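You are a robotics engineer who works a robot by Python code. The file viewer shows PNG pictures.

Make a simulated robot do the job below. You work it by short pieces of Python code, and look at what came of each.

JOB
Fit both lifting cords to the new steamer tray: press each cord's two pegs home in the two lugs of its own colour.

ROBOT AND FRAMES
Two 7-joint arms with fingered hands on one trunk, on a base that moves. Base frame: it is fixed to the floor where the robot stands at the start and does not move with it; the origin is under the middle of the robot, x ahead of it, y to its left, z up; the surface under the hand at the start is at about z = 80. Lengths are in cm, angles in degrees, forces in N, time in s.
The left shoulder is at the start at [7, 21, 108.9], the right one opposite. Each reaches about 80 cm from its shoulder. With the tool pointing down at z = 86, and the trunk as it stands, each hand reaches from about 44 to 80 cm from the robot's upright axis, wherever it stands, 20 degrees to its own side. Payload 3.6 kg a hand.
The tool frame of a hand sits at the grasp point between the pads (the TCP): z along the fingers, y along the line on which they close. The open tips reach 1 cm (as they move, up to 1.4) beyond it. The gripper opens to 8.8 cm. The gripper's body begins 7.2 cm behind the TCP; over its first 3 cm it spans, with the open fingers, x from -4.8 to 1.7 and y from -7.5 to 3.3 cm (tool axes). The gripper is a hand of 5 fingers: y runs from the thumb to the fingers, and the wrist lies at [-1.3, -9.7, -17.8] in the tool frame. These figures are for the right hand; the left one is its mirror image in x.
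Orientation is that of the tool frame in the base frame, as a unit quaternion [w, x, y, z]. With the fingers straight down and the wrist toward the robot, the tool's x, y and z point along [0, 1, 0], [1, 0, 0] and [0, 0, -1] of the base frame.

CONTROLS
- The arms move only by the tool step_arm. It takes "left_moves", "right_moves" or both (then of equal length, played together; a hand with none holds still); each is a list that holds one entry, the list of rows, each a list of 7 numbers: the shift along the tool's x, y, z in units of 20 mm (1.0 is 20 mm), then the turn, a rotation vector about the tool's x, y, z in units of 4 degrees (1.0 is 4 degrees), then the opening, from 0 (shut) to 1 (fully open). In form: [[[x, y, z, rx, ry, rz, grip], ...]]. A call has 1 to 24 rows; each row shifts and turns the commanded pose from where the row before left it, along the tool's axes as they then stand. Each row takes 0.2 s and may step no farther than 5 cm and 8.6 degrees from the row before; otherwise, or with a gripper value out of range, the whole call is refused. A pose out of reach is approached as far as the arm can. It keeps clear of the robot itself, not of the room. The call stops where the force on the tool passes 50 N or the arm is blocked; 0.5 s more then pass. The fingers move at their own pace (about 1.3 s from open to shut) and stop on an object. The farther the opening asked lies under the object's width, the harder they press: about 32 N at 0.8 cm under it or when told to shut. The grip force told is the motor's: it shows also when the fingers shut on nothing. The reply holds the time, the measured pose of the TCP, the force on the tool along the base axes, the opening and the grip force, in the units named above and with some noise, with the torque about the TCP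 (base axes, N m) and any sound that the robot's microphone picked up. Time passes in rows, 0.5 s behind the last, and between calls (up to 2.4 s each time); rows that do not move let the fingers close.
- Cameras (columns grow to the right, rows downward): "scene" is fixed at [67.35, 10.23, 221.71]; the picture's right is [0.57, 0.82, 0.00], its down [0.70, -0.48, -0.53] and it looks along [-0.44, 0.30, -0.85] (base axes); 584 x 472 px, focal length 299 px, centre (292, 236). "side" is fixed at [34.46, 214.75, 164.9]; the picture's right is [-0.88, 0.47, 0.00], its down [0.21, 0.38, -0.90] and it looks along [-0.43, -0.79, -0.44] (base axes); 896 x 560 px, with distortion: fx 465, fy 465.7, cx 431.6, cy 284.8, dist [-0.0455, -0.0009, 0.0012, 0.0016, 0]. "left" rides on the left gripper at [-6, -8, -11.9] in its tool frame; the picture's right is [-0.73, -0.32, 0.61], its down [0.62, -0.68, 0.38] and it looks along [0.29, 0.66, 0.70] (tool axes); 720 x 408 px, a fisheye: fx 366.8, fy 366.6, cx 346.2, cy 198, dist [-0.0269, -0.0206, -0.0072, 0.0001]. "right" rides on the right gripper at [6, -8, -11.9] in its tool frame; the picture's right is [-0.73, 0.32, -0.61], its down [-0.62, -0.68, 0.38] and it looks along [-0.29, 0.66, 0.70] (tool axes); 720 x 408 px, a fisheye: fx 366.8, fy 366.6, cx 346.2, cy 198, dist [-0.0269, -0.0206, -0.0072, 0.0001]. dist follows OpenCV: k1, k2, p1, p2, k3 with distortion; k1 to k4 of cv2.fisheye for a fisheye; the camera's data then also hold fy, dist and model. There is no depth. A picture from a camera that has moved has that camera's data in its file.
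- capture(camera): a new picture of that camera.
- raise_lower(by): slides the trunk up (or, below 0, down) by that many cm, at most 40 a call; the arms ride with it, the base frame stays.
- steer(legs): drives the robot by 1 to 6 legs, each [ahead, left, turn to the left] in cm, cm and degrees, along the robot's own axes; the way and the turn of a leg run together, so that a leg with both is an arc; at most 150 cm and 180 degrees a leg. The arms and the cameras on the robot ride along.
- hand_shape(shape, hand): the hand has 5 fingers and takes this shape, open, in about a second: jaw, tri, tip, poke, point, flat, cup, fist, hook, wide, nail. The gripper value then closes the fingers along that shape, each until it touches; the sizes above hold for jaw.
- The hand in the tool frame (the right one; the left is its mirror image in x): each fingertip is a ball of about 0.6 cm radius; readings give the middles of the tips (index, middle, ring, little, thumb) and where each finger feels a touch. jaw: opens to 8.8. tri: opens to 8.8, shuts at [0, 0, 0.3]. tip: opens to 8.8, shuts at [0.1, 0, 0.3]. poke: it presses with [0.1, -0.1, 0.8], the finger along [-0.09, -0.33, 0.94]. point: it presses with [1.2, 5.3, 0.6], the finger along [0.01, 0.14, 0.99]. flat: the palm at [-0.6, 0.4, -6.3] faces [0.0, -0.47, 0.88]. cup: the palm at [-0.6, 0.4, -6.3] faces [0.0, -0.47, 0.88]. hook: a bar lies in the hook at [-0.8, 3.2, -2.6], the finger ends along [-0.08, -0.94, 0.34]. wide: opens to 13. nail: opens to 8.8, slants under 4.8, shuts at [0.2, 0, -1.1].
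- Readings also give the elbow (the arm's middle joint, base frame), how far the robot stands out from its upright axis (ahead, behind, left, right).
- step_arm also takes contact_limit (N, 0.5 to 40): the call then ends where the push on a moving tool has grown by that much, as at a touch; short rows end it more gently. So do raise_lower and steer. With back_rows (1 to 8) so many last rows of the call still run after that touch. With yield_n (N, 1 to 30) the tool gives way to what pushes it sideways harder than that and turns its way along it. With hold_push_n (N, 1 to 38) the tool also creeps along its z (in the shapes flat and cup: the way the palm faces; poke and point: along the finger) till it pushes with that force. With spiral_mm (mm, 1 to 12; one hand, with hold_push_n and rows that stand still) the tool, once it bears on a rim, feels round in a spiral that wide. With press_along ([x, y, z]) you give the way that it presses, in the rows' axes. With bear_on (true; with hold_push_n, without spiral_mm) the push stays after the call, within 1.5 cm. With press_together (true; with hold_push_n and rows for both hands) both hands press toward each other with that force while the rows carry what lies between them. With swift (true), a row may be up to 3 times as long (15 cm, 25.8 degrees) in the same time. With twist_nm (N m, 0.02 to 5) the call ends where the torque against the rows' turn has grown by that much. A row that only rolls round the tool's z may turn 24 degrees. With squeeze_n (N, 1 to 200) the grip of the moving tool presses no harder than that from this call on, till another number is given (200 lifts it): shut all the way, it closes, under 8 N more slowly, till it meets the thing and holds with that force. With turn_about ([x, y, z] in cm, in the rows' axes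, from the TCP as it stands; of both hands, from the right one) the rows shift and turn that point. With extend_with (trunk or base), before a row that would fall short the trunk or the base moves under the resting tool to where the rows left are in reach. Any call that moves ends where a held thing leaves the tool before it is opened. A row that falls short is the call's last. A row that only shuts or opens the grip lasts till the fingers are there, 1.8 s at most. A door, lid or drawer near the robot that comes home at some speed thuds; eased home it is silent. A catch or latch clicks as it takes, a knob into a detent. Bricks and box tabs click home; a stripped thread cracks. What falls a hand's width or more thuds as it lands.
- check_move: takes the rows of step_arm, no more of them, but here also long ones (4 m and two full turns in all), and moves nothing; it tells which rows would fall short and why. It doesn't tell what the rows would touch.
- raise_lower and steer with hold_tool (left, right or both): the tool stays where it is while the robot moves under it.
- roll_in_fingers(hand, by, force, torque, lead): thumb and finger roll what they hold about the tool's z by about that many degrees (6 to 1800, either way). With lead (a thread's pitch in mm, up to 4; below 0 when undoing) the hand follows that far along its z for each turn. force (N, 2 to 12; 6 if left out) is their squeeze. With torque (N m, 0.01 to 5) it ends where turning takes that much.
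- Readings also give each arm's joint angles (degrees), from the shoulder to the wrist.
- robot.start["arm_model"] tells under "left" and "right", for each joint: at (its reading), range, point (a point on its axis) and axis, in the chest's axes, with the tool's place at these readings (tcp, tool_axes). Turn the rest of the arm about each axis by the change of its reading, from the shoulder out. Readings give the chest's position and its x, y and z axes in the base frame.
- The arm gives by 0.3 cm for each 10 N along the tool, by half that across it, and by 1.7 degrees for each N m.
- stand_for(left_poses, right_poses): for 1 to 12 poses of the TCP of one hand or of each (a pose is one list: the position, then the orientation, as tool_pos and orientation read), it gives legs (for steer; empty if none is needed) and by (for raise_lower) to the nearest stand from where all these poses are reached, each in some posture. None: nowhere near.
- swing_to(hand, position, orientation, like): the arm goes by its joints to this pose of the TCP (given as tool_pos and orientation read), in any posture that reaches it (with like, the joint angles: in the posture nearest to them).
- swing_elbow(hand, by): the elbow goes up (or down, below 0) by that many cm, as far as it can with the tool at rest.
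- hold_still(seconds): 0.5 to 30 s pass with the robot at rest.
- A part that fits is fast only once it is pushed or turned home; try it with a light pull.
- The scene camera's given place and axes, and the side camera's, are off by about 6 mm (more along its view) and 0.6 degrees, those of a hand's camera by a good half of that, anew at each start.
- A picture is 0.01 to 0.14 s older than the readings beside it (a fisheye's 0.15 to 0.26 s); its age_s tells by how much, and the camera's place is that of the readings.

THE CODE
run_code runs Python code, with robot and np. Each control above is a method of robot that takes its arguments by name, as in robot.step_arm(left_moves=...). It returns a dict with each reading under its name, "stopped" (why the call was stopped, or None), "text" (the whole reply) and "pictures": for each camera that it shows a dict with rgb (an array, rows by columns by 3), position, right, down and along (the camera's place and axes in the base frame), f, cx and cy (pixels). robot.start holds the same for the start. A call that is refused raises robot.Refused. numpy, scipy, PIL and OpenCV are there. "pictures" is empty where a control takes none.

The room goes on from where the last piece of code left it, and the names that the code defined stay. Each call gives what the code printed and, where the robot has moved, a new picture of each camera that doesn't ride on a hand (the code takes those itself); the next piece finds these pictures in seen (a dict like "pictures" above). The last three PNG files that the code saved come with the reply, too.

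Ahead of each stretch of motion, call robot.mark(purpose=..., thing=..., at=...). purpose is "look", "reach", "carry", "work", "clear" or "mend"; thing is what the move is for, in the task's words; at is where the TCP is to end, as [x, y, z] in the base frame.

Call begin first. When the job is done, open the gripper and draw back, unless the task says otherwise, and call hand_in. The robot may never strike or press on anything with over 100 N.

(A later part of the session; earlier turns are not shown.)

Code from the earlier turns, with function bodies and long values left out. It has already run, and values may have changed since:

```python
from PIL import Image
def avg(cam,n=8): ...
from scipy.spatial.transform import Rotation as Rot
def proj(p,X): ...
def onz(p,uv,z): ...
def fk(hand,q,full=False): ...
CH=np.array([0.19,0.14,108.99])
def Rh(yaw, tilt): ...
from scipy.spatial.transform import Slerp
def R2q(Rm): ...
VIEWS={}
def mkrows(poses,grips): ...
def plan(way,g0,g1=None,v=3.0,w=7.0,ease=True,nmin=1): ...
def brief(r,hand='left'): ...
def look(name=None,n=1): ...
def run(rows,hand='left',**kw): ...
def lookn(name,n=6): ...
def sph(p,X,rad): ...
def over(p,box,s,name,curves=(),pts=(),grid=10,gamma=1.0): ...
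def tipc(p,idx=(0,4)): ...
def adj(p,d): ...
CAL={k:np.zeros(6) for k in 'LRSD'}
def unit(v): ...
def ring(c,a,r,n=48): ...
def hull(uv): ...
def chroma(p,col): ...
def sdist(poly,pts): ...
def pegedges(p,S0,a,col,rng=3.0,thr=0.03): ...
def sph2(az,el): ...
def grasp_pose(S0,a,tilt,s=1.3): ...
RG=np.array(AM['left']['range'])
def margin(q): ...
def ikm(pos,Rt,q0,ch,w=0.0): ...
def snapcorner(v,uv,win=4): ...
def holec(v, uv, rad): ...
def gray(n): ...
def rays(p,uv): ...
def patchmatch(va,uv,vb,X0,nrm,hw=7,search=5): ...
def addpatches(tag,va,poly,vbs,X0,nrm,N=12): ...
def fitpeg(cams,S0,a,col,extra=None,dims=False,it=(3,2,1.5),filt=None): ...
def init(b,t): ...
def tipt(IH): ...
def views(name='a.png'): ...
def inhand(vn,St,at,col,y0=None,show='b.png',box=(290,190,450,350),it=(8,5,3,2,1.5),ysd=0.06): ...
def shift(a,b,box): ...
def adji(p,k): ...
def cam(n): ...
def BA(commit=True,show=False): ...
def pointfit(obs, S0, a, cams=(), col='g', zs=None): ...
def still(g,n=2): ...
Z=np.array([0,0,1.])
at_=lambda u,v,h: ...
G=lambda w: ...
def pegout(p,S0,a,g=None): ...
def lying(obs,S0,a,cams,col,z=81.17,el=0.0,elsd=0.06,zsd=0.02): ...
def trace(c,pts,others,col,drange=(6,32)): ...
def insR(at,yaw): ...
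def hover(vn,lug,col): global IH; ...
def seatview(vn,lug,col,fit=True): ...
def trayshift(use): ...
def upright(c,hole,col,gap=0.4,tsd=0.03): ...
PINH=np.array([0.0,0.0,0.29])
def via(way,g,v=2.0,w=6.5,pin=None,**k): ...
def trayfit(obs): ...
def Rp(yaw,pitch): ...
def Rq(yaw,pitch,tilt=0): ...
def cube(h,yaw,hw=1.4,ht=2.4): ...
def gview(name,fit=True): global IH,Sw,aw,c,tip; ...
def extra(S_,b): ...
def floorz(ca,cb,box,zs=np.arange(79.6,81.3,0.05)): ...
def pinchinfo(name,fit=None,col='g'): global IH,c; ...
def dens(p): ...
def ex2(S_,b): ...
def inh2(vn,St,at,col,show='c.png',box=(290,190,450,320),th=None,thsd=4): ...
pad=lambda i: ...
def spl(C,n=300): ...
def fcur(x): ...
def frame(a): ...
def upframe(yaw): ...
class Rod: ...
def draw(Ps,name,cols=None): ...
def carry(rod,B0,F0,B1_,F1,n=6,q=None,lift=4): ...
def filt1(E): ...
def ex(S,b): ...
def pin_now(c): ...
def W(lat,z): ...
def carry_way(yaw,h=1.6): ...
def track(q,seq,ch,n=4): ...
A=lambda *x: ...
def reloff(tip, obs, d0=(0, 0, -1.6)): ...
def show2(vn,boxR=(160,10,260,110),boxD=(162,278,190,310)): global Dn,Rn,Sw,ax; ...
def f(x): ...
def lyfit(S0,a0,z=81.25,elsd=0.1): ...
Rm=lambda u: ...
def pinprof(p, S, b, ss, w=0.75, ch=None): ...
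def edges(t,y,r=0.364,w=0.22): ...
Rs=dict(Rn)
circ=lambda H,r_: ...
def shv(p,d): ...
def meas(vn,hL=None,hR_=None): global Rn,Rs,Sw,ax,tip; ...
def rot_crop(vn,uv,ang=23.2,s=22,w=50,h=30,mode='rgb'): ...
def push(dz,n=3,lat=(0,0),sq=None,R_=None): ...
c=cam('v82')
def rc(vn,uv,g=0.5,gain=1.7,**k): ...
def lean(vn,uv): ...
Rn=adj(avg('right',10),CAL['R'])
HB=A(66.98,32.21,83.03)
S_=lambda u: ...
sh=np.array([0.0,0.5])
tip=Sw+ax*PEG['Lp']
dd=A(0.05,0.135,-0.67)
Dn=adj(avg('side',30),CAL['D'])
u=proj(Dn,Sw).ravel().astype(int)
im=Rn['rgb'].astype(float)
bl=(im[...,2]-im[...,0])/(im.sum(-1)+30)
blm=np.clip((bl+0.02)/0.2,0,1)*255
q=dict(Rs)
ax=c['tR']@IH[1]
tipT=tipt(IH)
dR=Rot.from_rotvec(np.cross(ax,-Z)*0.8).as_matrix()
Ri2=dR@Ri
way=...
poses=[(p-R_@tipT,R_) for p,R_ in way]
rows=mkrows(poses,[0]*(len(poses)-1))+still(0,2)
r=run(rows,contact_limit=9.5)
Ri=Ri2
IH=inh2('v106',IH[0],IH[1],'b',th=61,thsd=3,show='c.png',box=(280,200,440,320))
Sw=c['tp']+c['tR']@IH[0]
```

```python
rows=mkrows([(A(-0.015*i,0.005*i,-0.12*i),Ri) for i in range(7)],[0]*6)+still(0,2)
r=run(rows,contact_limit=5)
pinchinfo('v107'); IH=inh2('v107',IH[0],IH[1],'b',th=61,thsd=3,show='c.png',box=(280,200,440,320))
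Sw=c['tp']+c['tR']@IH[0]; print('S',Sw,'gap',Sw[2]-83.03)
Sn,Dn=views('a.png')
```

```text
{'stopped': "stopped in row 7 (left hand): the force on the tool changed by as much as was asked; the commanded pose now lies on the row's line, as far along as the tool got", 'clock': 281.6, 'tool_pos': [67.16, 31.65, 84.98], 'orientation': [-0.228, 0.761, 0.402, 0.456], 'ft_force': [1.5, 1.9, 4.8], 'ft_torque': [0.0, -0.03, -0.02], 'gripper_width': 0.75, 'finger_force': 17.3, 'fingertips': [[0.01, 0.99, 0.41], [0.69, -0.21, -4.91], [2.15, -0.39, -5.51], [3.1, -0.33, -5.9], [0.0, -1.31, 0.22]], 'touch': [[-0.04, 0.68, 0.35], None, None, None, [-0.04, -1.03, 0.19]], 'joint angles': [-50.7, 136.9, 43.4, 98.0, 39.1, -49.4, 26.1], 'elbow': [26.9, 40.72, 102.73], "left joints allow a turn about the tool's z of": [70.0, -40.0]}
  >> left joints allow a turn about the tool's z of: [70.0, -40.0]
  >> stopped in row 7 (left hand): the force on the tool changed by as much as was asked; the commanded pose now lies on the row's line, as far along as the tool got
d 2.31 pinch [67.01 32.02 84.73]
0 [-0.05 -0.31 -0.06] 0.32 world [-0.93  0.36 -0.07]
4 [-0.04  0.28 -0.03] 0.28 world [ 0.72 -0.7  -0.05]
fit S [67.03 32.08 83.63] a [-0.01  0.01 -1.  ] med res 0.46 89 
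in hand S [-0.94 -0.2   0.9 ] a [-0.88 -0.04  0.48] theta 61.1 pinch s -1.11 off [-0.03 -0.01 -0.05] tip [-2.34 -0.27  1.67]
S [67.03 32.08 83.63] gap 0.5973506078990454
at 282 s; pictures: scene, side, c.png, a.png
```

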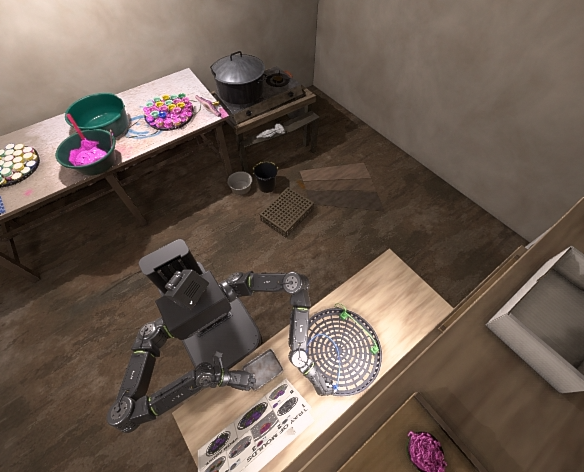

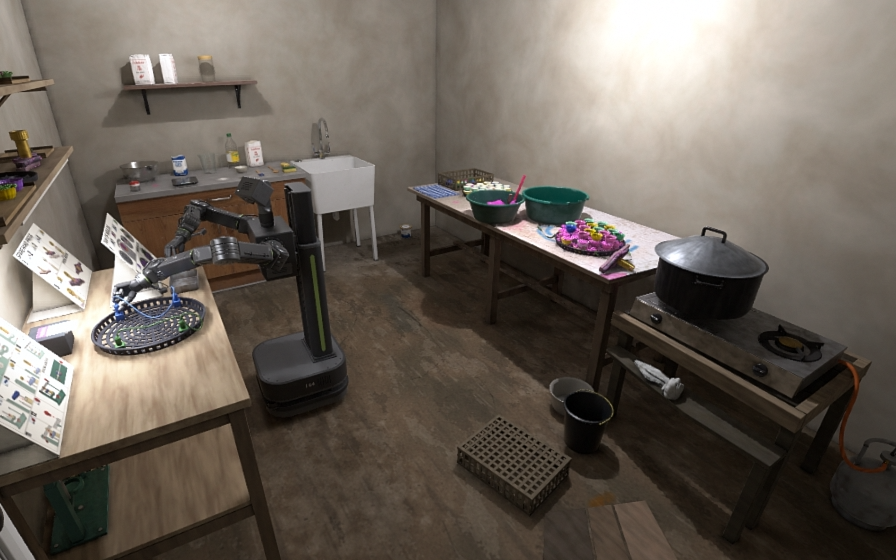

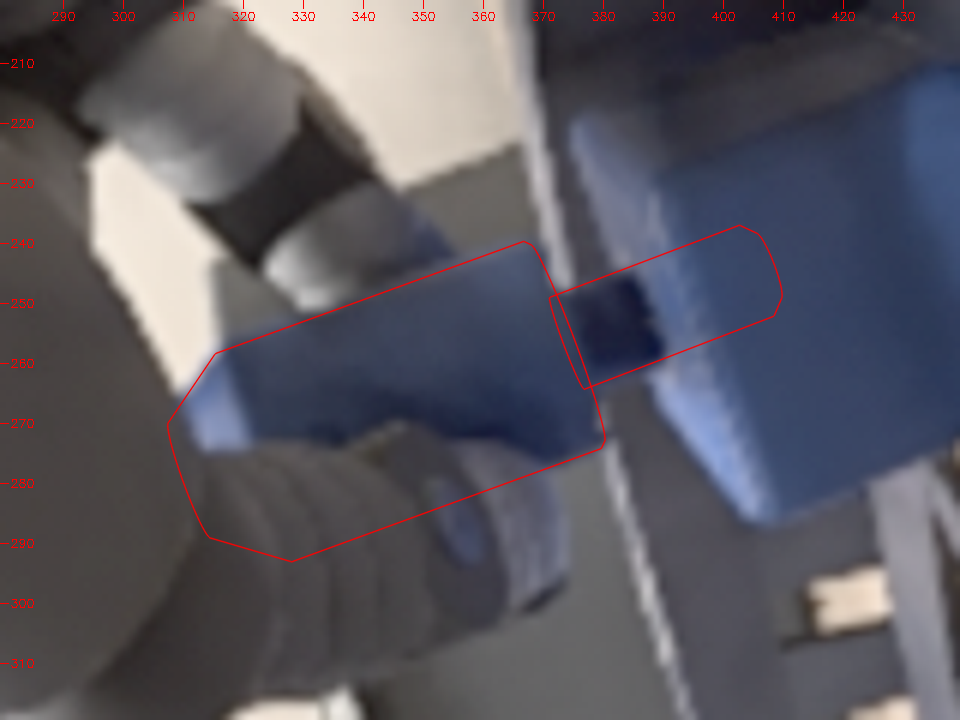

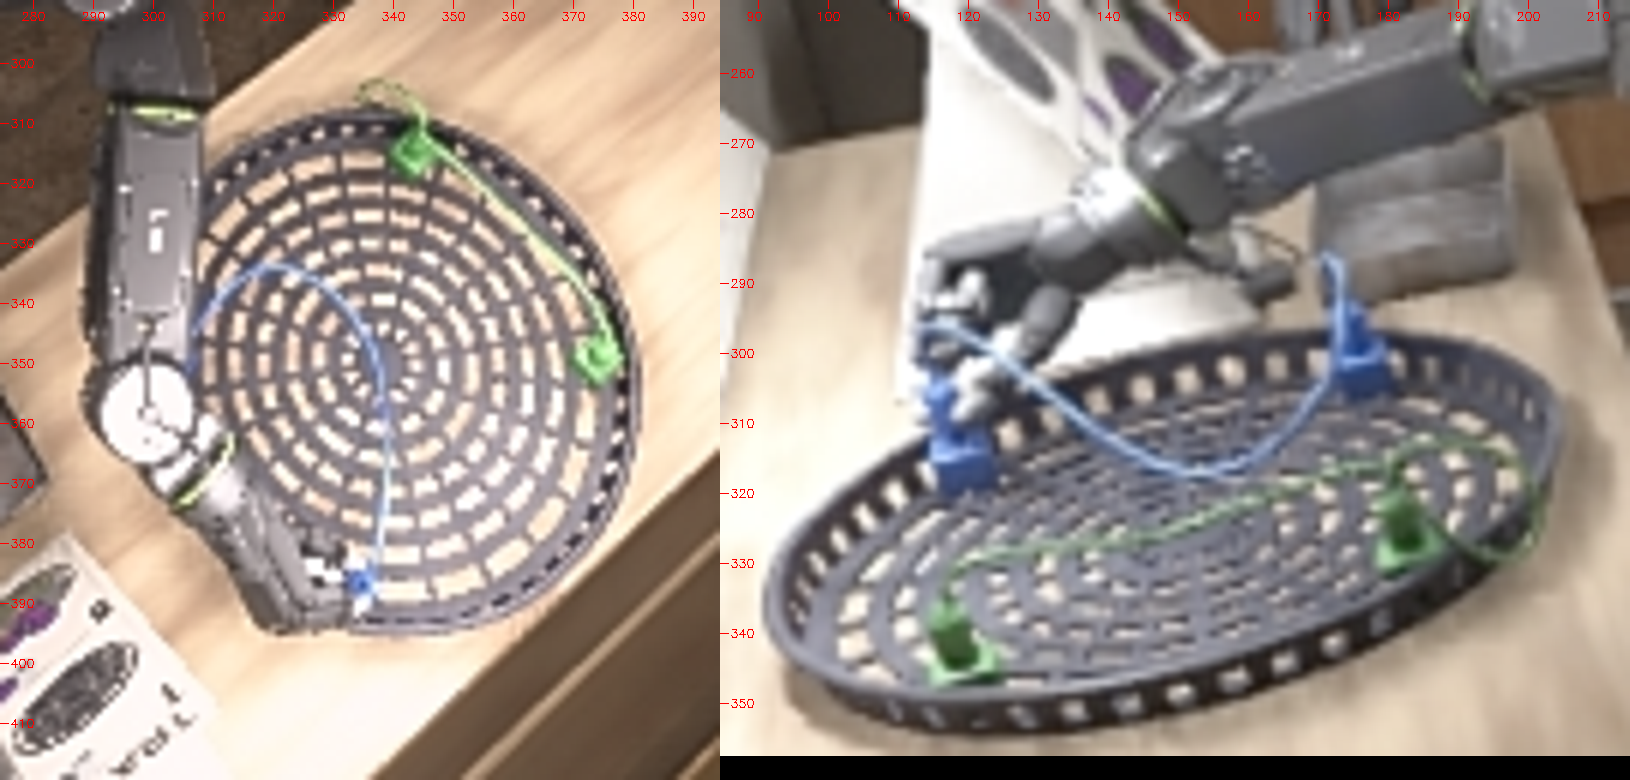

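```python
for k in ['v87','v88','v89','v90']:
    v=VIEWS[k]; R_=v['tR']; y=R_[:,1]; yaw=np.degrees(np.arctan2(y[1],y[0])); Rr=Rh(yaw,0).T@R_
    print(k,'yaw',yaw.round(1),'rv',np.degrees(Rot.from_matrix(Rr).as_rotvec()).round(1),'pinch',(v['tp']+R_@((v['tips'][0]+v['tips'][4])/2)).round(2),v['r']['left_ft_force'])
print(r['text'])
P0=A(*r['left_tool_pos'])+Ri@PINH; print(P0)
Pk=A(67.0,32.12,0)
for yaw in(-35,-28,-20,-12):
    Rp=Rh(yaw,1); sl=Slerp([0,1],Rot.from_matrix([Ri,Rp]))
    way=[(P0,Ri),(P0+Z*0.4,Ri),(Pk+Z*85.9,sl(0.4).as_matrix()),(Pk+Z*86.8,Rp),(Pk+Z*84.8,Rp)]
    rows,poses=via(way,G(2.6),v=1.5,w=7,ease=False)
    print(yaw,len(rows),robot.check_move(left_moves=[rows[:24]])['text'][:200])
    q=np.array(r['left_joint angles']); 
    try:
        ch=r; print(track(q,way,CH if 'CH' in globals() else r))
    except Exception as e: print('track',e)
```

```text
v87 yaw -27.5 rv [-0.2 69.2 -0.1] pinch [47.66 31.07 84.46] [-1.2, -0.6, 4.7]
v88 yaw -27.8 rv [-0.5  1.7 -0. ] pinch [47.7  31.19 86.89] [-0.4, -0.7, 1.5]
v89 yaw -27.8 rv [-0.1  1.4 -0. ] pinch [47.61 31.03 86.3 ] [-1.0, 1.5, 9.8]
v90 yaw -27.8 rv [-0.6  1.6 -0. ] pinch [47.59 31.03 85.6 ] [-0.3, -0.2, 18.5]
clock: 281.6
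left_tool_pos: [67.16, 31.65, 84.98]
left_orientation: [-0.228, 0.761, 0.402, 0.456]
left_ft_force: [1.5, 1.9, 4.8]
left_ft_torque: [0.0, -0.03, -0.02]
left_gripper_width: 0.75
left_finger_force: 17.3
left_shape: tip
left_fingertips: [[0.01, 0.99, 0.41], [0.69, -0.21, -4.91], [2.15, -0.39, -5.51], [3.1, -0.33, -5.9], [0.0, -1.31, 0.22]]
left_touch: [[-0.04, 0.68, 0.35], -, -, -, [-0.04, -1.03, 0.19]]
left_joint angles: [-50.7, 136.9, 43.4, 98.0, 39.1, -49.4, 26.1]
left_elbow: [26.9, 40.72, 102.73]
right_tool_pos: [45.16, 6.2, 88.73]
right_orientation: [0.006, 0.364, 0.909, 0.204]
right_ft_force: [-0.3, -0.6, 0.1]
right_ft_torque: [0.0, 0.04, -0.02]
right_gripper_width: 0.01
right_finger_force: 10.2
right_shape: jaw
right_fingertips: [[0.61, 0.37, 0.41], [-1.0, 0.24, 0.32], [-2.31, 0.31, 0.02], [-3.62, 0.42, -0.97], [-0.04, 0.03, 0.06]]
right_joint angles: [110.0, 35.1, -87.9, 120.6, 69.8, -46.6, 58.8]
right_elbow: [31.85, -36.33, 98.61]
left joints allow a turn about the tool's z of: [70.0, -40.0]
trunk travel left (down, up): [-43.0, 51.0]
robot x, y, heading: [-0.45, -0.07, -0.0]
stands out: [68.8, 26.7, 48.5, 42.3]
chest position: [0.14, 0.09, 89.34]
chest axes: [[1.0, 0.0001, -0.0023], [-0.0001, 1.0, -0.0005], [0.0023, 0.0005, 1.0]]
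stopped in row 7 (left hand): the force on the tool changed by as much as was asked; the commanded pose now lies on the row's line, as far along as the tool got
[67.31 31.86 84.84]
-35 11 every row is in reach
left fingertips at the last pose, as now bent (base frame): [[67.7, 31.7, 84.5], [67.0, 32.9, 89.8], [67.6, 34.1, 90.5], [68.2, 34.9, 90.9], [65.8, 33.0, 84.7]]
['   1(J1)!2.5', '   1(J1)!1.2', '   1(J1)!1.8', '   1(J1)!2.7']
-28 11 every row is in reach
left fingertips at the last pose, as now bent (base frame): [[67.8, 31.8, 84.5], [66.9, 32.9, 89.8], [67.4, 34.2, 90.5], [67.9, 35.1, 90.9], [65.8, 32.9, 84.7]]
['   1(J1)!2.5', '   1(J1)!1.3', '   1(J1)!0.8', '   1(J1)!1.8']
-20 11 every row is in reach
left fingertips at the last pose, as now bent (base frame): [[67.8, 31.9, 84.5], [66.9, 32.9, 89.8], [67.1, 34.2, 90.5], [67.5, 35.2, 90.9], [65.7, 32.7, 84.7]]
['   1(J1)!2.5', '   1(J1)!1.4', '   1(J1)    ', '   1(J1)!1.0']
-12 11 every row is in reach
left fingertips at the last pose, as now bent (base frame): [[67.9, 32.1, 84.5], [66.8, 32.9, 89.8], [66.8, 34.3, 90.5], [67.0, 35.2, 90.9], [65.6, 32.5, 84.7]]
['   1(J1)!2.5', '   1(J1)!1.5', '   1(J1)    ', '   1(J1)!0.7']
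at 282 s; pictures: scene, side
```

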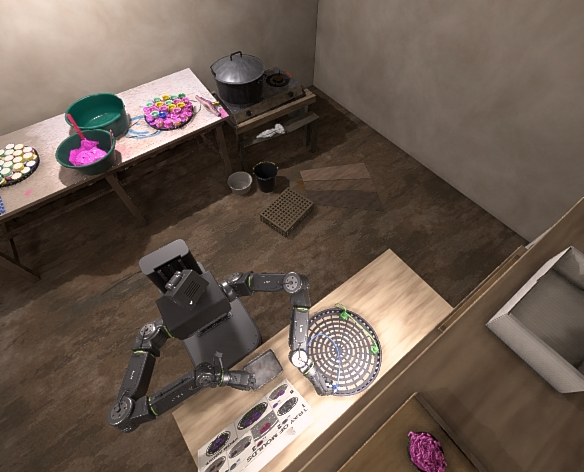

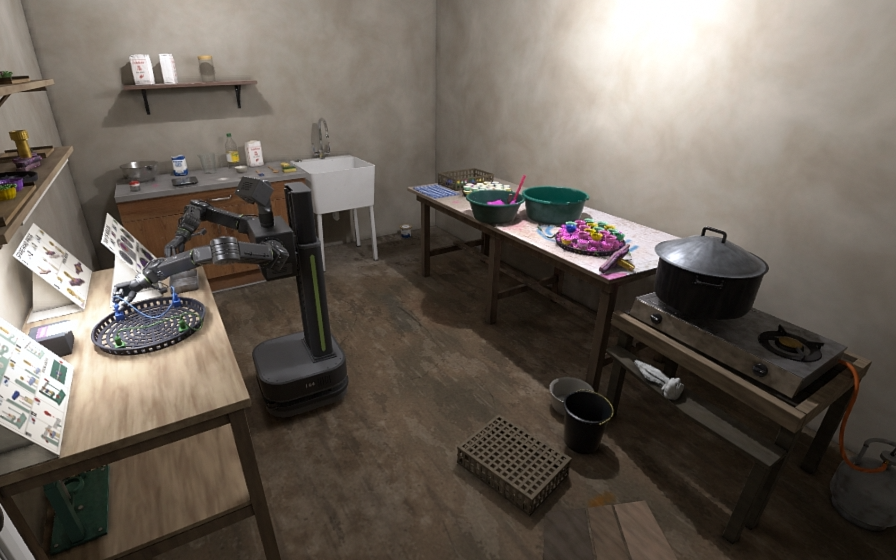

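```python
q=np.array(r['left_joint angles']); ch=A(*r['left_tool_pos'])-fk('left',q)[0]; print(ch,RG)
for yaw in(-35,-28,-20,-12):
    Rp=Rh(yaw,1); sl=Slerp([0,1],Rot.from_matrix([Ri,Rp]))
    way=[(P0,Ri),(P0+Z*0.4,Ri),(Pk+Z*85.9,sl(0.4).as_matrix()),(Pk+Z*86.8,Rp),(Pk+Z*84.8,Rp)]
    print(yaw,track(q,way,ch))
```

```text
[ 0.48  0.11 89.08] [[ -66.  170.]
 [ -23.  147.]
 [-147.  147.]
 [   2.  144.]
 [-164.  164.]
 [ -81.   81.]
 [-172.  172.]]
-35 ['  11(J2)    ', '  11(J2)    ', '   3(J2)    ', '   4(J2)    ']
-28 ['  11(J2)    ', '  11(J2)    ', '   4(J2)    ', '   5(J2)    ']
-20 ['  11(J2)    ', '  11(J2)    ', '   5(J2)    ', '   6(J2)    ']
-12 ['  11(J2)    ', '  10(J2)    ', '   6(J2)    ', '   7(J2)    ']
at 282 s; pictures: none, as the robot has not moved
```

```python
P0=c['tp']+Ri@PINH; print(P0)
Pk=A(67.03,32.12,0); Rp=Rh(-22,1); sl=Slerp([0,1],Rot.from_matrix([Ri,Rp]))
P1=A(*(0.3*P0[:2]+0.7*Pk[:2]),P0[2]+0.25)
r1=mkrows([(P0-Ri@PINH,Ri),(P0+Z*0.15-Ri@PINH,Ri),((P0+P1)/2+Z*0.1-Ri@PINH,Ri),(P1-Ri@PINH,Ri)],[G(1.8),G(2.6),G(2.6)])
way=[(P1,Ri),(Pk+Z*85.9,sl(0.4).as_matrix()),(Pk+Z*86.9,Rp)]
r2,poses=via(way,G(2.6),v=1.5,w=6)
for k,g in zip((-3,-2,-1),(2.4,2.1,1.9)): r2[k][6]=G(g)
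rows=r1+r2+still(G(1.9),2); print(len(rows))
t=robot.check_move(left_moves=[rows])['text']; print(t); assert t.startswith('every')
robot.mark(purpose='reach',thing='top of the second blue peg',at=[float(v) for v in poses[-1][0]])
r=run(rows)
pinchinfo('v108'); Image.fromarray(c['rgb']).save('a.png')
S0=A(67.03,32.12,83.5)
over(c,(290,190,450,320),6,'c.png',pegout(c,S0,-Z),gamma=0.6);
```

```text
[67.12 31.91 84.74]
18
every row is in reach
left fingertips at the last pose, as now bent (base frame): [[68.0, 31.8, 86.7], [67.0, 32.8, 92.0], [67.4, 34.2, 92.7], [67.7, 35.1, 93.1], [65.9, 32.7, 86.9]]
{'stopped': None, 'clock': 285.6, 'tool_pos': [66.94, 32.11, 87.01], 'orientation': [-0.004, 0.83, 0.558, 0.014], 'ft_force': [-0.3, -0.3, 0.0], 'mean force': [-0.12, -0.12, 0.19], 'ft_torque': [-0.02, -0.01, -0.02], 'gripper_width': 2.06, 'finger_force': 0.0, 'fingertips': [[-0.04, 1.5, 0.36], [0.67, -0.4, -3.99], [2.04, -0.6, -4.66], [3.08, -0.71, -5.17], [0.02, -1.61, 0.15]], 'joint angles': [-59.8, 138.5, 62.1, 56.8, 118.6, -59.3, -13.0], 'elbow': [29.09, 39.47, 100.58], "left joints allow a turn about the tool's z of": [20.0, -60.0]}
  >> left joints allow a turn about the tool's z of: [20.0, -60.0]
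d 3.12 pinch [66.82 32.19 86.83]
at 286 s; pictures: scene, side, a.png, c.png
```

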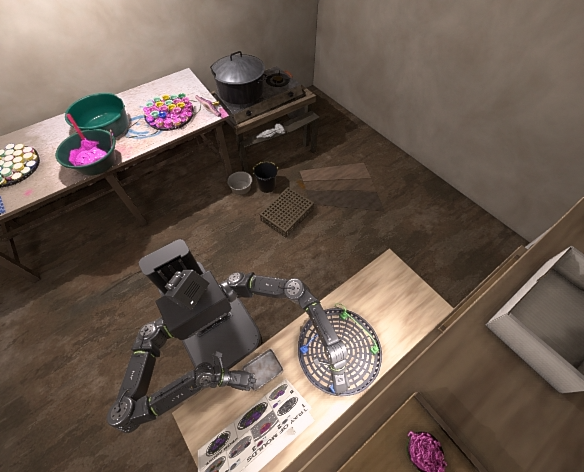

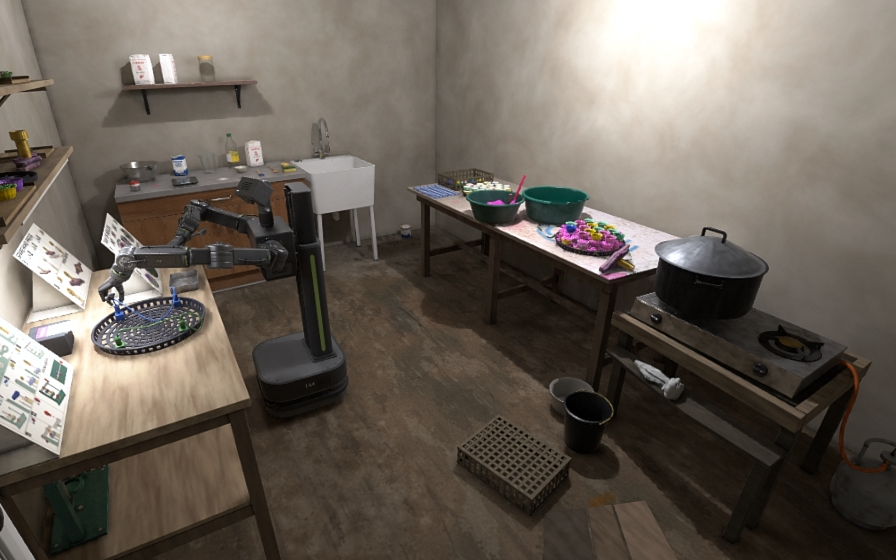

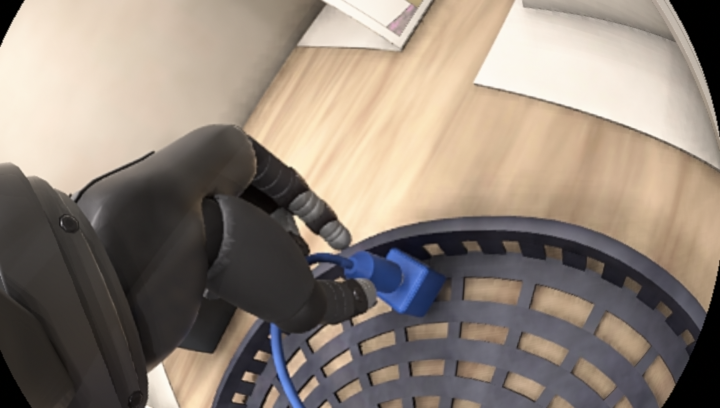

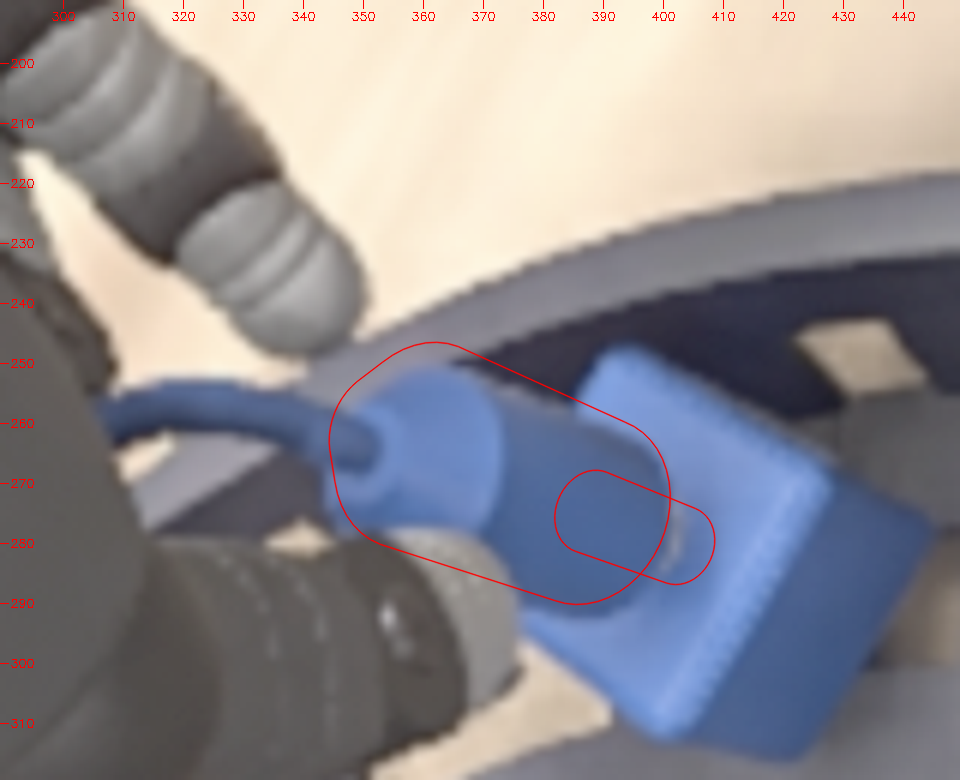

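```python
def standfit(c,S0,zs=83.42,zsd=0.03):
    ex=lambda S,b:[(S[2]-zs)/zsd,b[0]/0.03,b[1]/0.03]
    S,b,Es=fitpeg([c],S0,-Z,'b',extra=ex,it=(5,3,2,1.5),filt=lambda E:E[:,0]==0)
    top=S-b*2.6; print('top',top,'pinch',pin_now(c),'PINH',c['tp']+c['tR']@PINH,'top-pinch in tool',c['tR'].T@(top-pin_now(c))); return S,b,top
S8,b8,top=standfit(c,A(66.9,32.2,83.42))
i1=over(c,(320,220,430,320),7,'c.png',pegout(c,S8,b8),gamma=0.6)
c88=cam('v88'); Sx,bx,topx=standfit(c88,A(47.6,31.05,83.42)); i2=over(c88,(320,220,430,320),7,'c.png',pegout(c88,Sx,bx),gamma=0.6)
c89=cam('v89'); Sy,by,topy=standfit(c89,Sx); i3=over(c89,(320,220,430,320),7,'c.png',pegout(c89,Sy,by),gamma=0.6)
Image.fromarray(np.hstack([i1,i2,i3])).save('c.png')
```

```text
fit S [67.05 32.42 83.42] a [ 0.    0.03 -1.  ] med res 0.43 55 
top [67.05 32.34 86.02] pinch [66.82 32.19 86.83] PINH [66.88 32.18 86.79] top-pinch in tool [0.21 0.15 0.81]
fit S [47.7  31.18 83.42] a [-0.02 -0.04 -1.  ] med res 0.24 70 
top [47.76 31.27 86.02] pinch [47.7  31.19 86.89] PINH [47.77 31.16 86.88] top-pinch in tool [0.07 0.01 0.87]
fit S [47.51 30.93 83.42] a [-0.02  0.01 -1.  ] med res 0.23 68 
top [47.56 30.91 86.02] pinch [47.61 31.03 86.3 ] PINH [47.67 31.06 86.26] top-pinch in tool [-0.14  0.02  0.28]
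at 286 s; pictures: none, as the robot has not moved
```

```python
a_,b_,c_=[onz(c,u,82.9) for u in [(391.5,245.5),(429.5,269),(402,315)]]; print(a_,b_,c_,'centre',(a_+c_)/2,np.linalg.norm(a_-b_),np.linalg.norm(c_-b_))
for zs in(83.42,83.5,83.58): standfit(c,S8,zs)
Rn=adj(avg('right',20),CAL['R']); Rs=dict(Rn); Rs['cx']=Rn['cx']+sh[0]; Rs['cy']=Rn['cy']+sh[1]
S5=standfit(c,S8,83.5)[0]
tips=[c['tp']+c['tR']@c['tips'][i] for i in(0,4)]
over(Rs,(310,72,372,132),15,'b.png',pegout(Rs,S5,-Z),pts=[proj(Rs,t) for t in tips],gamma=0.55,grid=5)
Image.fromarray(np.hstack([i1,i2,i3])).save('c.png')
Dn=adj(avg('side',30),CAL['D']); u=proj(Dn,S5).ravel().astype(int); over(Dn,(u[0]-16,u[1]-22,u[0]+16,u[1]+12),28,'a.png',pegout(Dn,S5,-Z),pts=[proj(Dn,t) for t in tips],grid=2,gamma=1.0);
```

```text
[68.31 30.85 82.9 ] [65.5  30.69 82.9 ] [65.32 33.39 82.9 ] centre [66.82 32.12 82.9 ] 2.8124987792133256 2.702102045256183
fit S [67.07 32.42 83.42] a [ 0.    0.03 -1.  ] med res 0.43 56 
top [67.06 32.35 86.02] pinch [66.82 32.19 86.83] PINH [66.88 32.18 86.79] top-pinch in tool [0.21 0.15 0.81]
fit S [66.98 32.41 83.5 ] a [ 0.01  0.03 -1.  ] med res 0.44 55 
top [66.96 32.33 86.1 ] pinch [66.82 32.19 86.83] PINH [66.88 32.18 86.79] top-pinch in tool [0.16 0.08 0.73]
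fit S [66.82 32.38 83.58] a [-0.02  0.03 -1.  ] med res 0.42 59 
top [66.87 32.3  86.18] pinch [66.82 32.19 86.83] PINH [66.88 32.18 86.79] top-pinch in tool [ 0.1  -0.    0.65]
fit S [66.98 32.41 83.5 ] a [ 0.01  0.03 -1.  ] med res 0.44 55 
top [66.96 32.33 86.1 ] pinch [66.82 32.19 86.83] PINH [66.88 32.18 86.79] top-pinch in tool [0.16 0.08 0.73]
at 286 s; pictures: b.png, a.png
```

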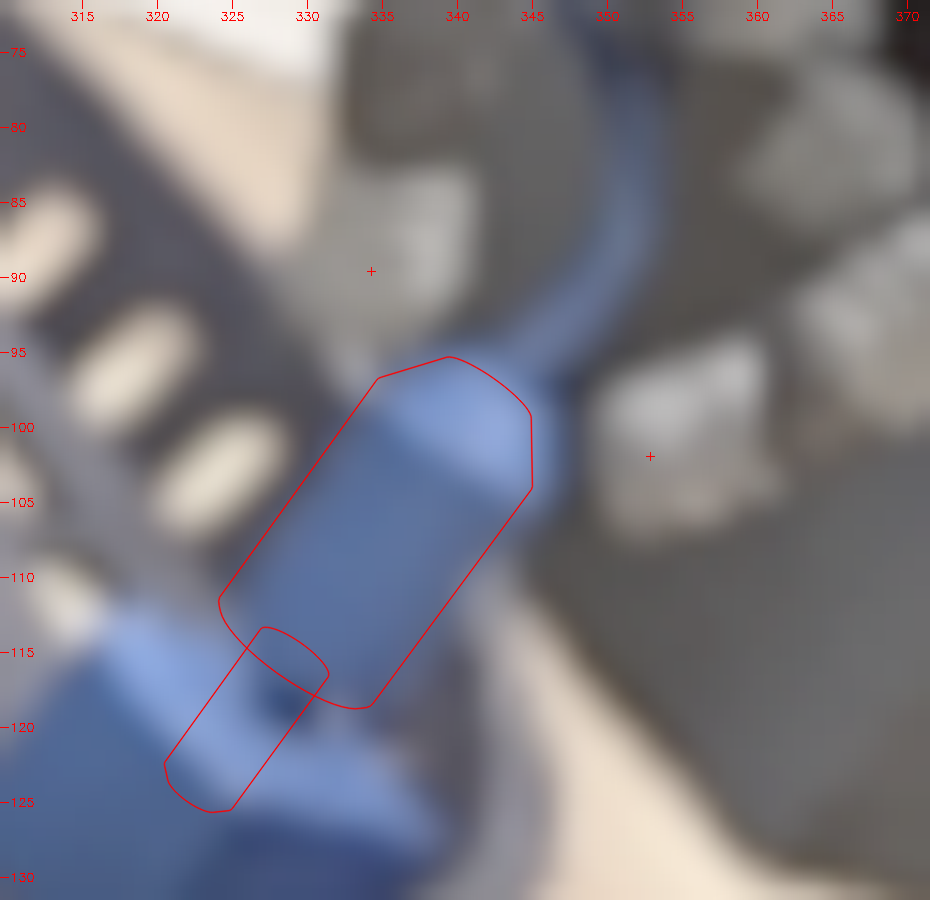

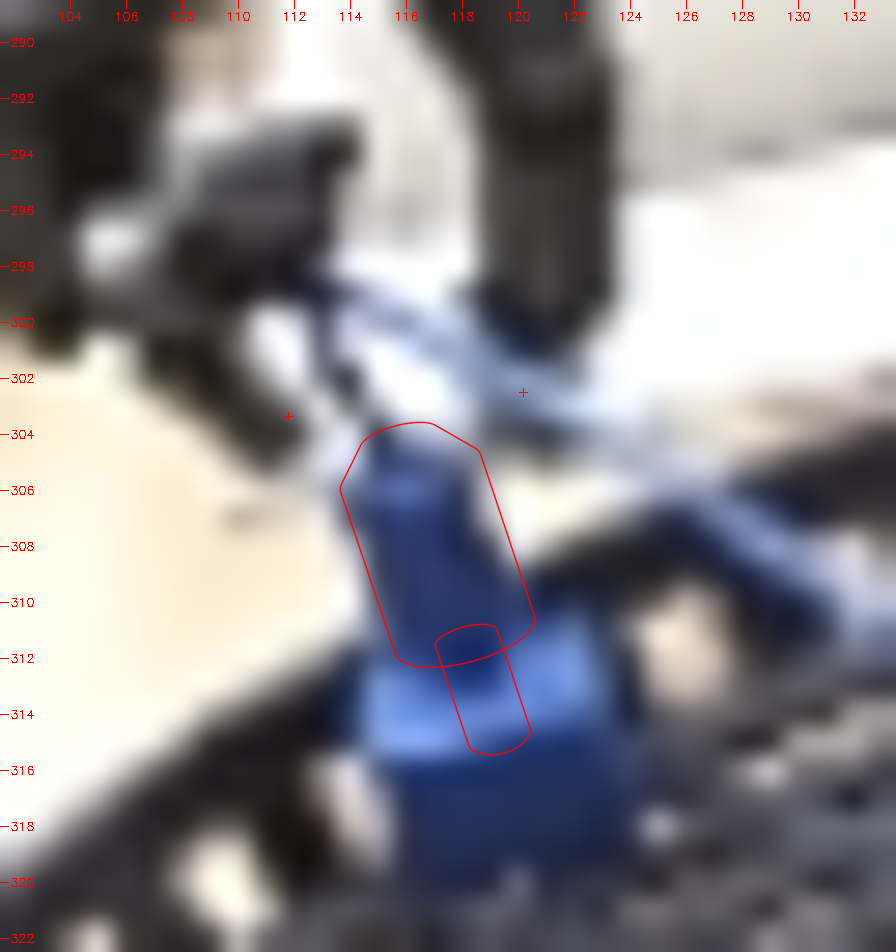

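```python
dl=A(0.08,0.07,-0.32)
rows=mkrows([(A(0,0,0),Rp),(dl*A(1,1,0.5),Rp),(dl,Rp)],[G(1.9)]*2)+still(0,5)+mkrows([(A(0,0,-0.15*i),Rp) for i in range(4)],[0]*3)+still(0,3)
robot.mark(purpose='work',thing='press the second blue peg home',at=[67.02,32.18,85.2])
r=run(rows,squeeze_n=20)
pinchinfo('v109'); S9,b9,top=standfit(c,S5,83.42)
over(c,(290,190,450,320),6,'c.png',pegout(c,S9,b9),gamma=0.6);
```

```text
{'stopped': None, 'clock': 288.9, 'tool_pos': [67.19, 32.12, 86.81], 'orientation': [-0.002, 0.829, 0.558, 0.016], 'ft_force': [-0.4, 0.2, 8.7], 'mean force': [0.08, 0.28, 8.16], 'ft_torque': [0.0, 0.02, -0.03], 'gripper_width': 0.72, 'finger_force': 5.0, 'fingertips': [[-0.14, 0.91, 0.3], [0.65, -0.29, -4.22], [2.14, -0.47, -4.84], [3.03, -0.74, -5.43], [0.01, -1.01, 0.18]], 'touch': [[-0.03, 0.57, 0.47], None, None, None, [0.0, -0.68, 0.5]], 'joint angles': [-60.4, 138.5, 62.1, 56.6, 118.6, -58.6, -13.3], 'elbow': [29.2, 39.44, 100.46], "left joints allow a turn about the tool's z of": [20.0, -60.0]}
  >> left joints allow a turn about the tool's z of: [20.0, -60.0]
d 1.93 pinch [67.09 32.25 86.54]
0 [ 0.11 -0.34  0.17] 0.4 world [-0.68  0.59 -0.43]
4 [-0.01  0.33  0.32] 0.46 world [ 0.67 -0.28 -0.69]
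fit S [67.12 32.29 83.42] a [-0.   -0.02 -1.  ] med res 0.23 53 
top [67.13 32.34 86.02] pinch [67.09 32.25 86.54] PINH [67.17 32.29 86.49] top-pinch in tool [ 0.08 -0.    0.52]
at 289 s; pictures: scene, side, c.png
```

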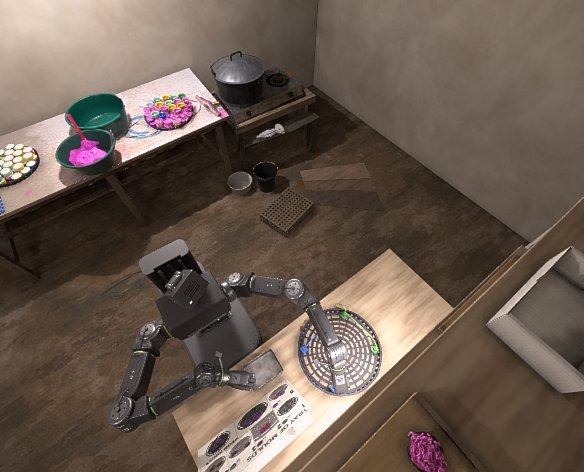

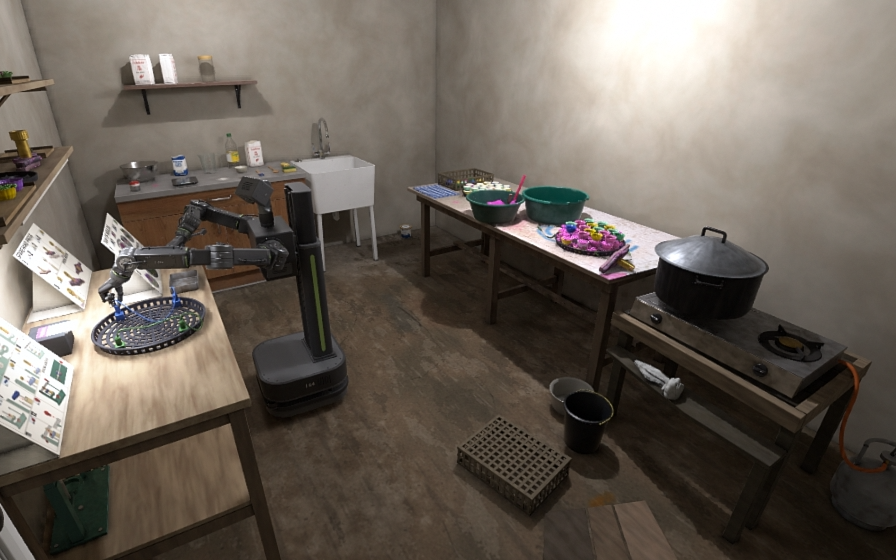

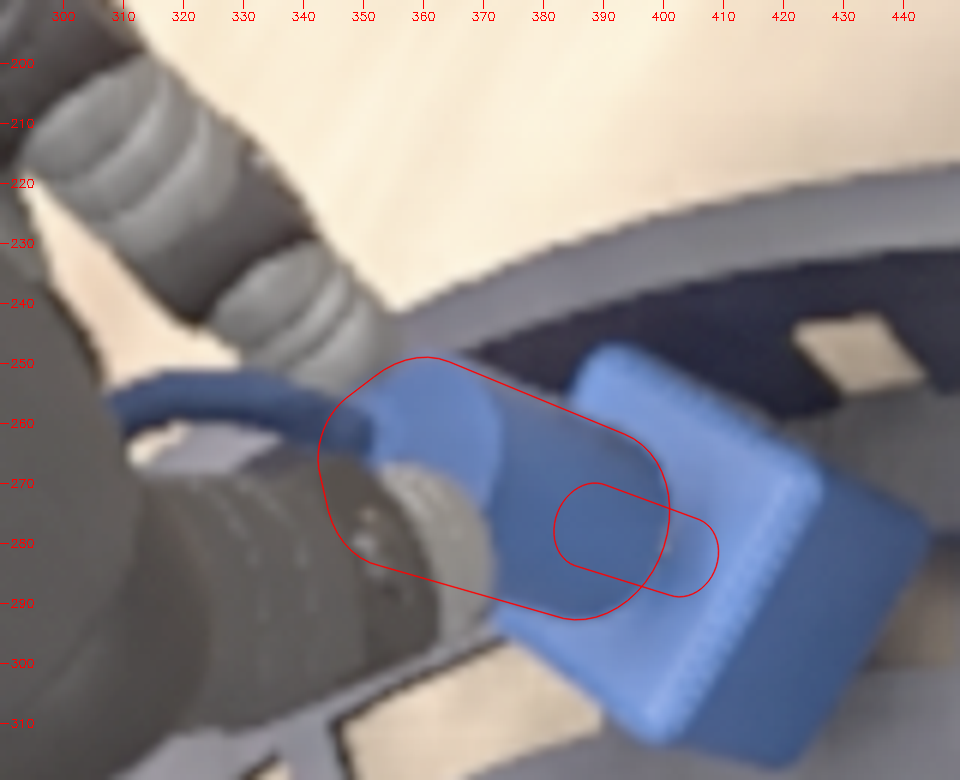

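```python
rows=mkrows([(A(0,0,-0.165*i),Rp) for i in range(9)],[0]*8)+still(0,3)
r=run(rows); print([l for l in r['text'].split('\n') if 'sound' in l or 'snap' in l or 'click' in l or 'heard' in l])
pinchinfo('v110'); S10,b10,top=standfit(c,S9-Z*0.5,82.92)
i1=over(c,(320,220,440,330),7,'c.png',pegout(c,S10,b10),gamma=0.6)
c90=cam('v90'); i2=over(c90,(320,220,440,330),7,'c.png',gamma=0.6); Image.fromarray(np.hstack([i1,i2])).save('c.png')
Rn=adj(avg('right',20),CAL['R']); over(Rn,(305,80,365,140),15,'b.png',gamma=0.55,grid=5);
```

```text
{'stopped': None, 'clock': 291.2, 'tool_pos': [67.13, 32.03, 86.11], 'orientation': [-0.001, 0.829, 0.559, 0.017], 'ft_force': [0.1, 1.1, 18.5], 'mean force': [0.53, 0.57, 18.37], 'ft_torque': [0.04, -0.01, -0.01], 'gripper_width': 0.79, 'finger_force': 5.0, 'fingertips': [[-0.14, 0.91, 0.3], [0.67, -0.29, -4.29], [2.14, -0.47, -4.84], [3.03, -0.74, -5.43], [0.05, -0.98, 0.18]], 'touch': [[-0.03, 0.64, 0.49], None, None, None, [0.07, -0.73, 0.39]], 'joint angles': [-61.1, 138.2, 61.9, 57.3, 118.4, -57.4, -13.1], 'elbow': [29.27, 39.63, 100.08], "left joints allow a turn about the tool's z of": [20.0, -60.0]}
  >> left joints allow a turn about the tool's z of: [20.0, -60.0]
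  >> heard: snap
['heard: snap']
d 1.9 pinch [67.1  32.26 85.73]
0 [ 0.11 -0.27  0.19] 0.35 world [-0.58  0.6  -0.55]
4 [0.02 0.25 0.21] 0.33 world [ 0.75 -0.22 -0.63]
fit S [67.   32.29 82.92] a [ 0.01 -0.02 -1.  ] med res 0.23 57 
top [66.98 32.35 85.52] pinch [67.1  32.26 85.73] PINH [67.15 32.29 85.68] top-pinch in tool [ 0.03 -0.15  0.21]
at 291 s; pictures: scene, side, c.png, b.png
```

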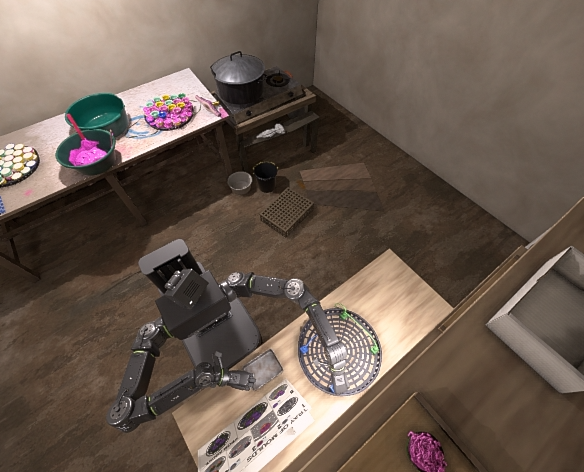

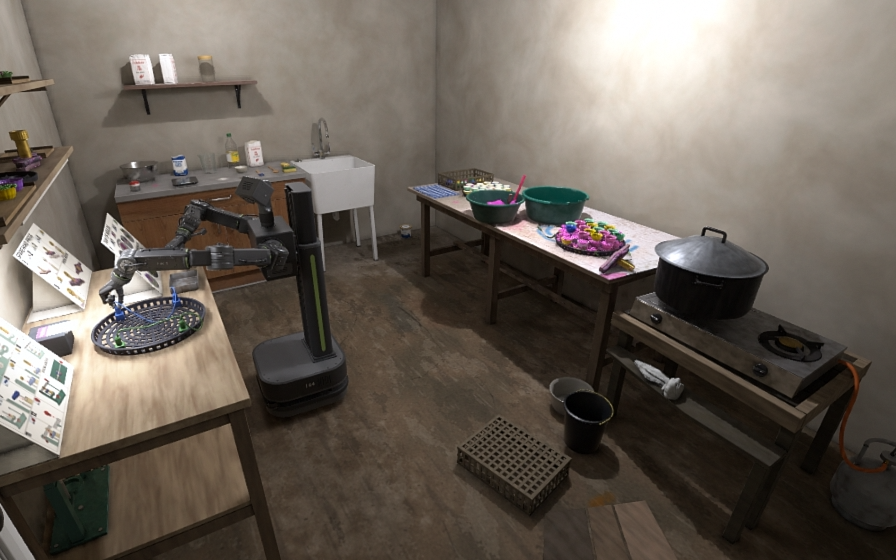

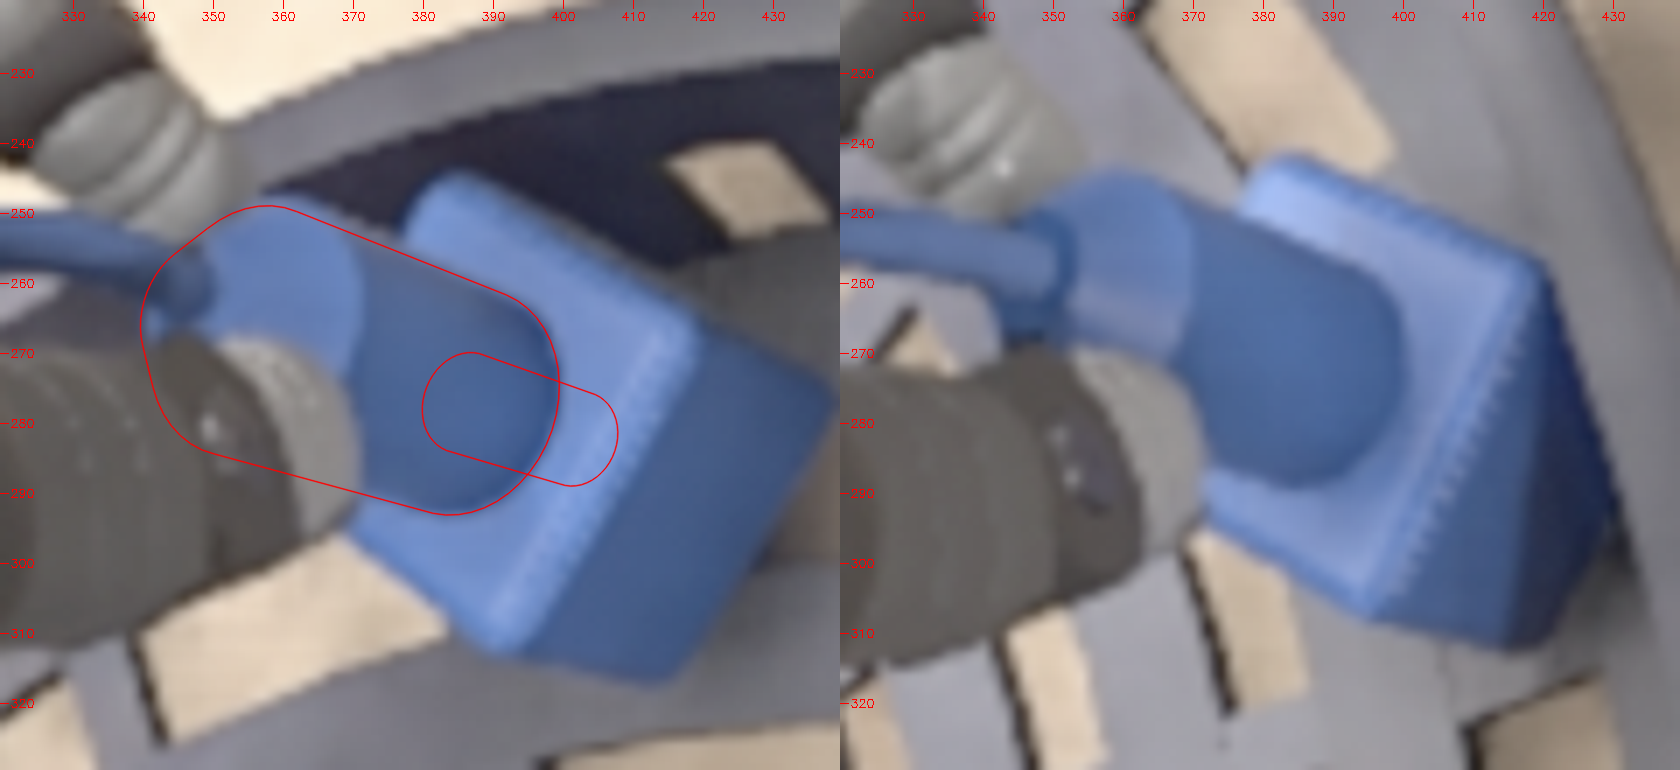

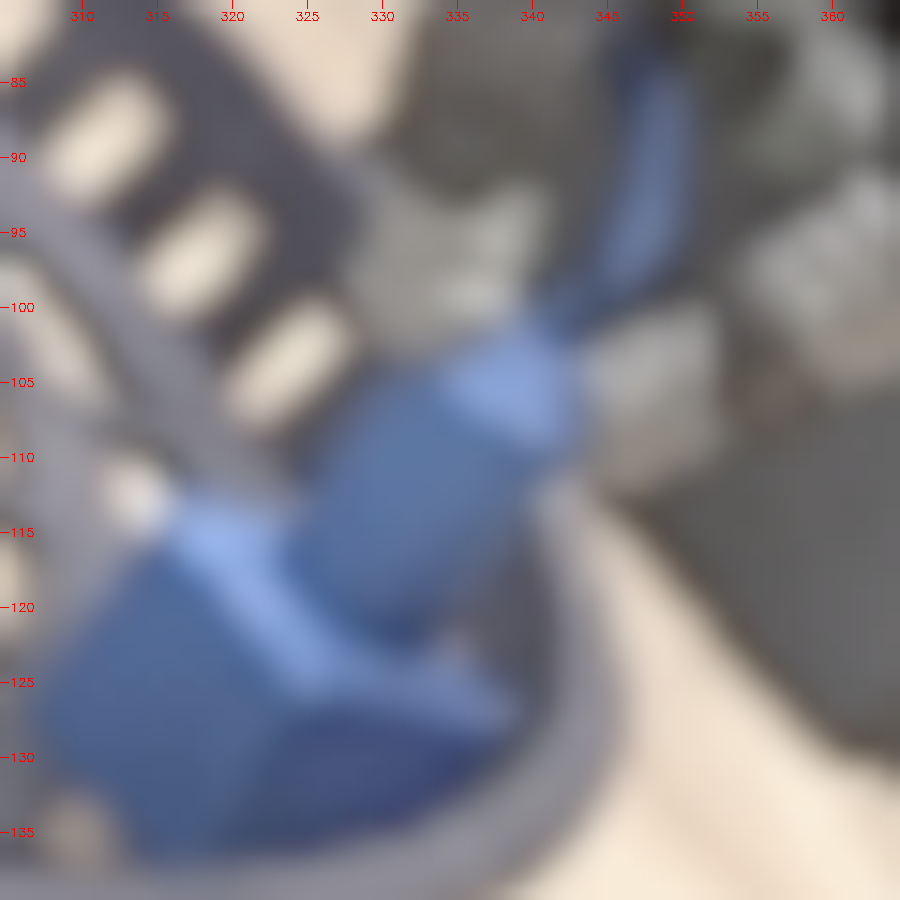

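```python
Pc=A(67.05,32.2,84.8)  # commanded pinch, about
r1=mkrows([(Z*z,Rp) for z in(0,0.5,1.0,1.5,2.0)],[0,0,G(2.0),G(2.6)])
Rq=Rh(-12,5)
way=[(Pc+Z*2.0,Rp),(Pc+A(-0.2,-0.7,4.5),Rp),(A(65.3,30.3,94.5),Rh(-18,3)),(A(62,31,100),Rq)]
r2,poses=via(way,G(2.6),v=2.2,w=5)
for i,x in enumerate(r2): x[6]=float(min(1,G(2.6)+max(0,i-3)*0.12))
rows=r1+r2; print(len(rows))
t=robot.check_move(left_moves=[rows])['text']; print(t); assert t.startswith('every')
robot.mark(purpose='clear',thing='second blue peg',at=[float(v) for v in poses[-1][0]])
r=run(rows)
lookn('v111'); c=cam('v111'); Image.fromarray(c['rgb']).save('c.png')
Sn,Dn=views('a.png')
Rn=adj(avg('right',20),CAL['R']); over(Rn,(100,0,360,160),6,'b.png',gamma=0.55,grid=20);
```

```text
13
every row is in reach
left fingertips at the last pose, as now bent (base frame): [[62.8, 30.7, 99.9], [61.6, 31.3, 104.5], [61.7, 32.6, 105.3], [61.7, 33.6, 106.0], [61.0, 31.3, 100.0]]
{'stopped': None, 'clock': 294.4, 'tool_pos': [61.79, 31.0, 100.04], 'orientation': [-0.028, 0.775, 0.63, 0.041], 'ft_force': [-0.2, 0.2, 0.3], 'ft_torque': [-0.04, -0.01, 0.02], 'gripper_width': 7.98, 'finger_force': 0.1, 'fingertips': [[0.09, 4.47, 0.34], [0.81, -0.3, -4.01], [2.09, -0.65, -4.71], [2.99, -0.7, -5.23], [0.03, -4.54, 0.18]], 'joint angles': [-41.5, 141.3, 57.6, 61.5, 113.2, -71.1, 3.5], 'elbow': [25.01, 38.45, 107.2], "left joints allow a turn about the tool's z of": [30.0, -40.0]}
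  >> left joints allow a turn about the tool's z of: [30.0, -40.0]
at 294 s; pictures: scene, side, c.png, a.png, b.png
```

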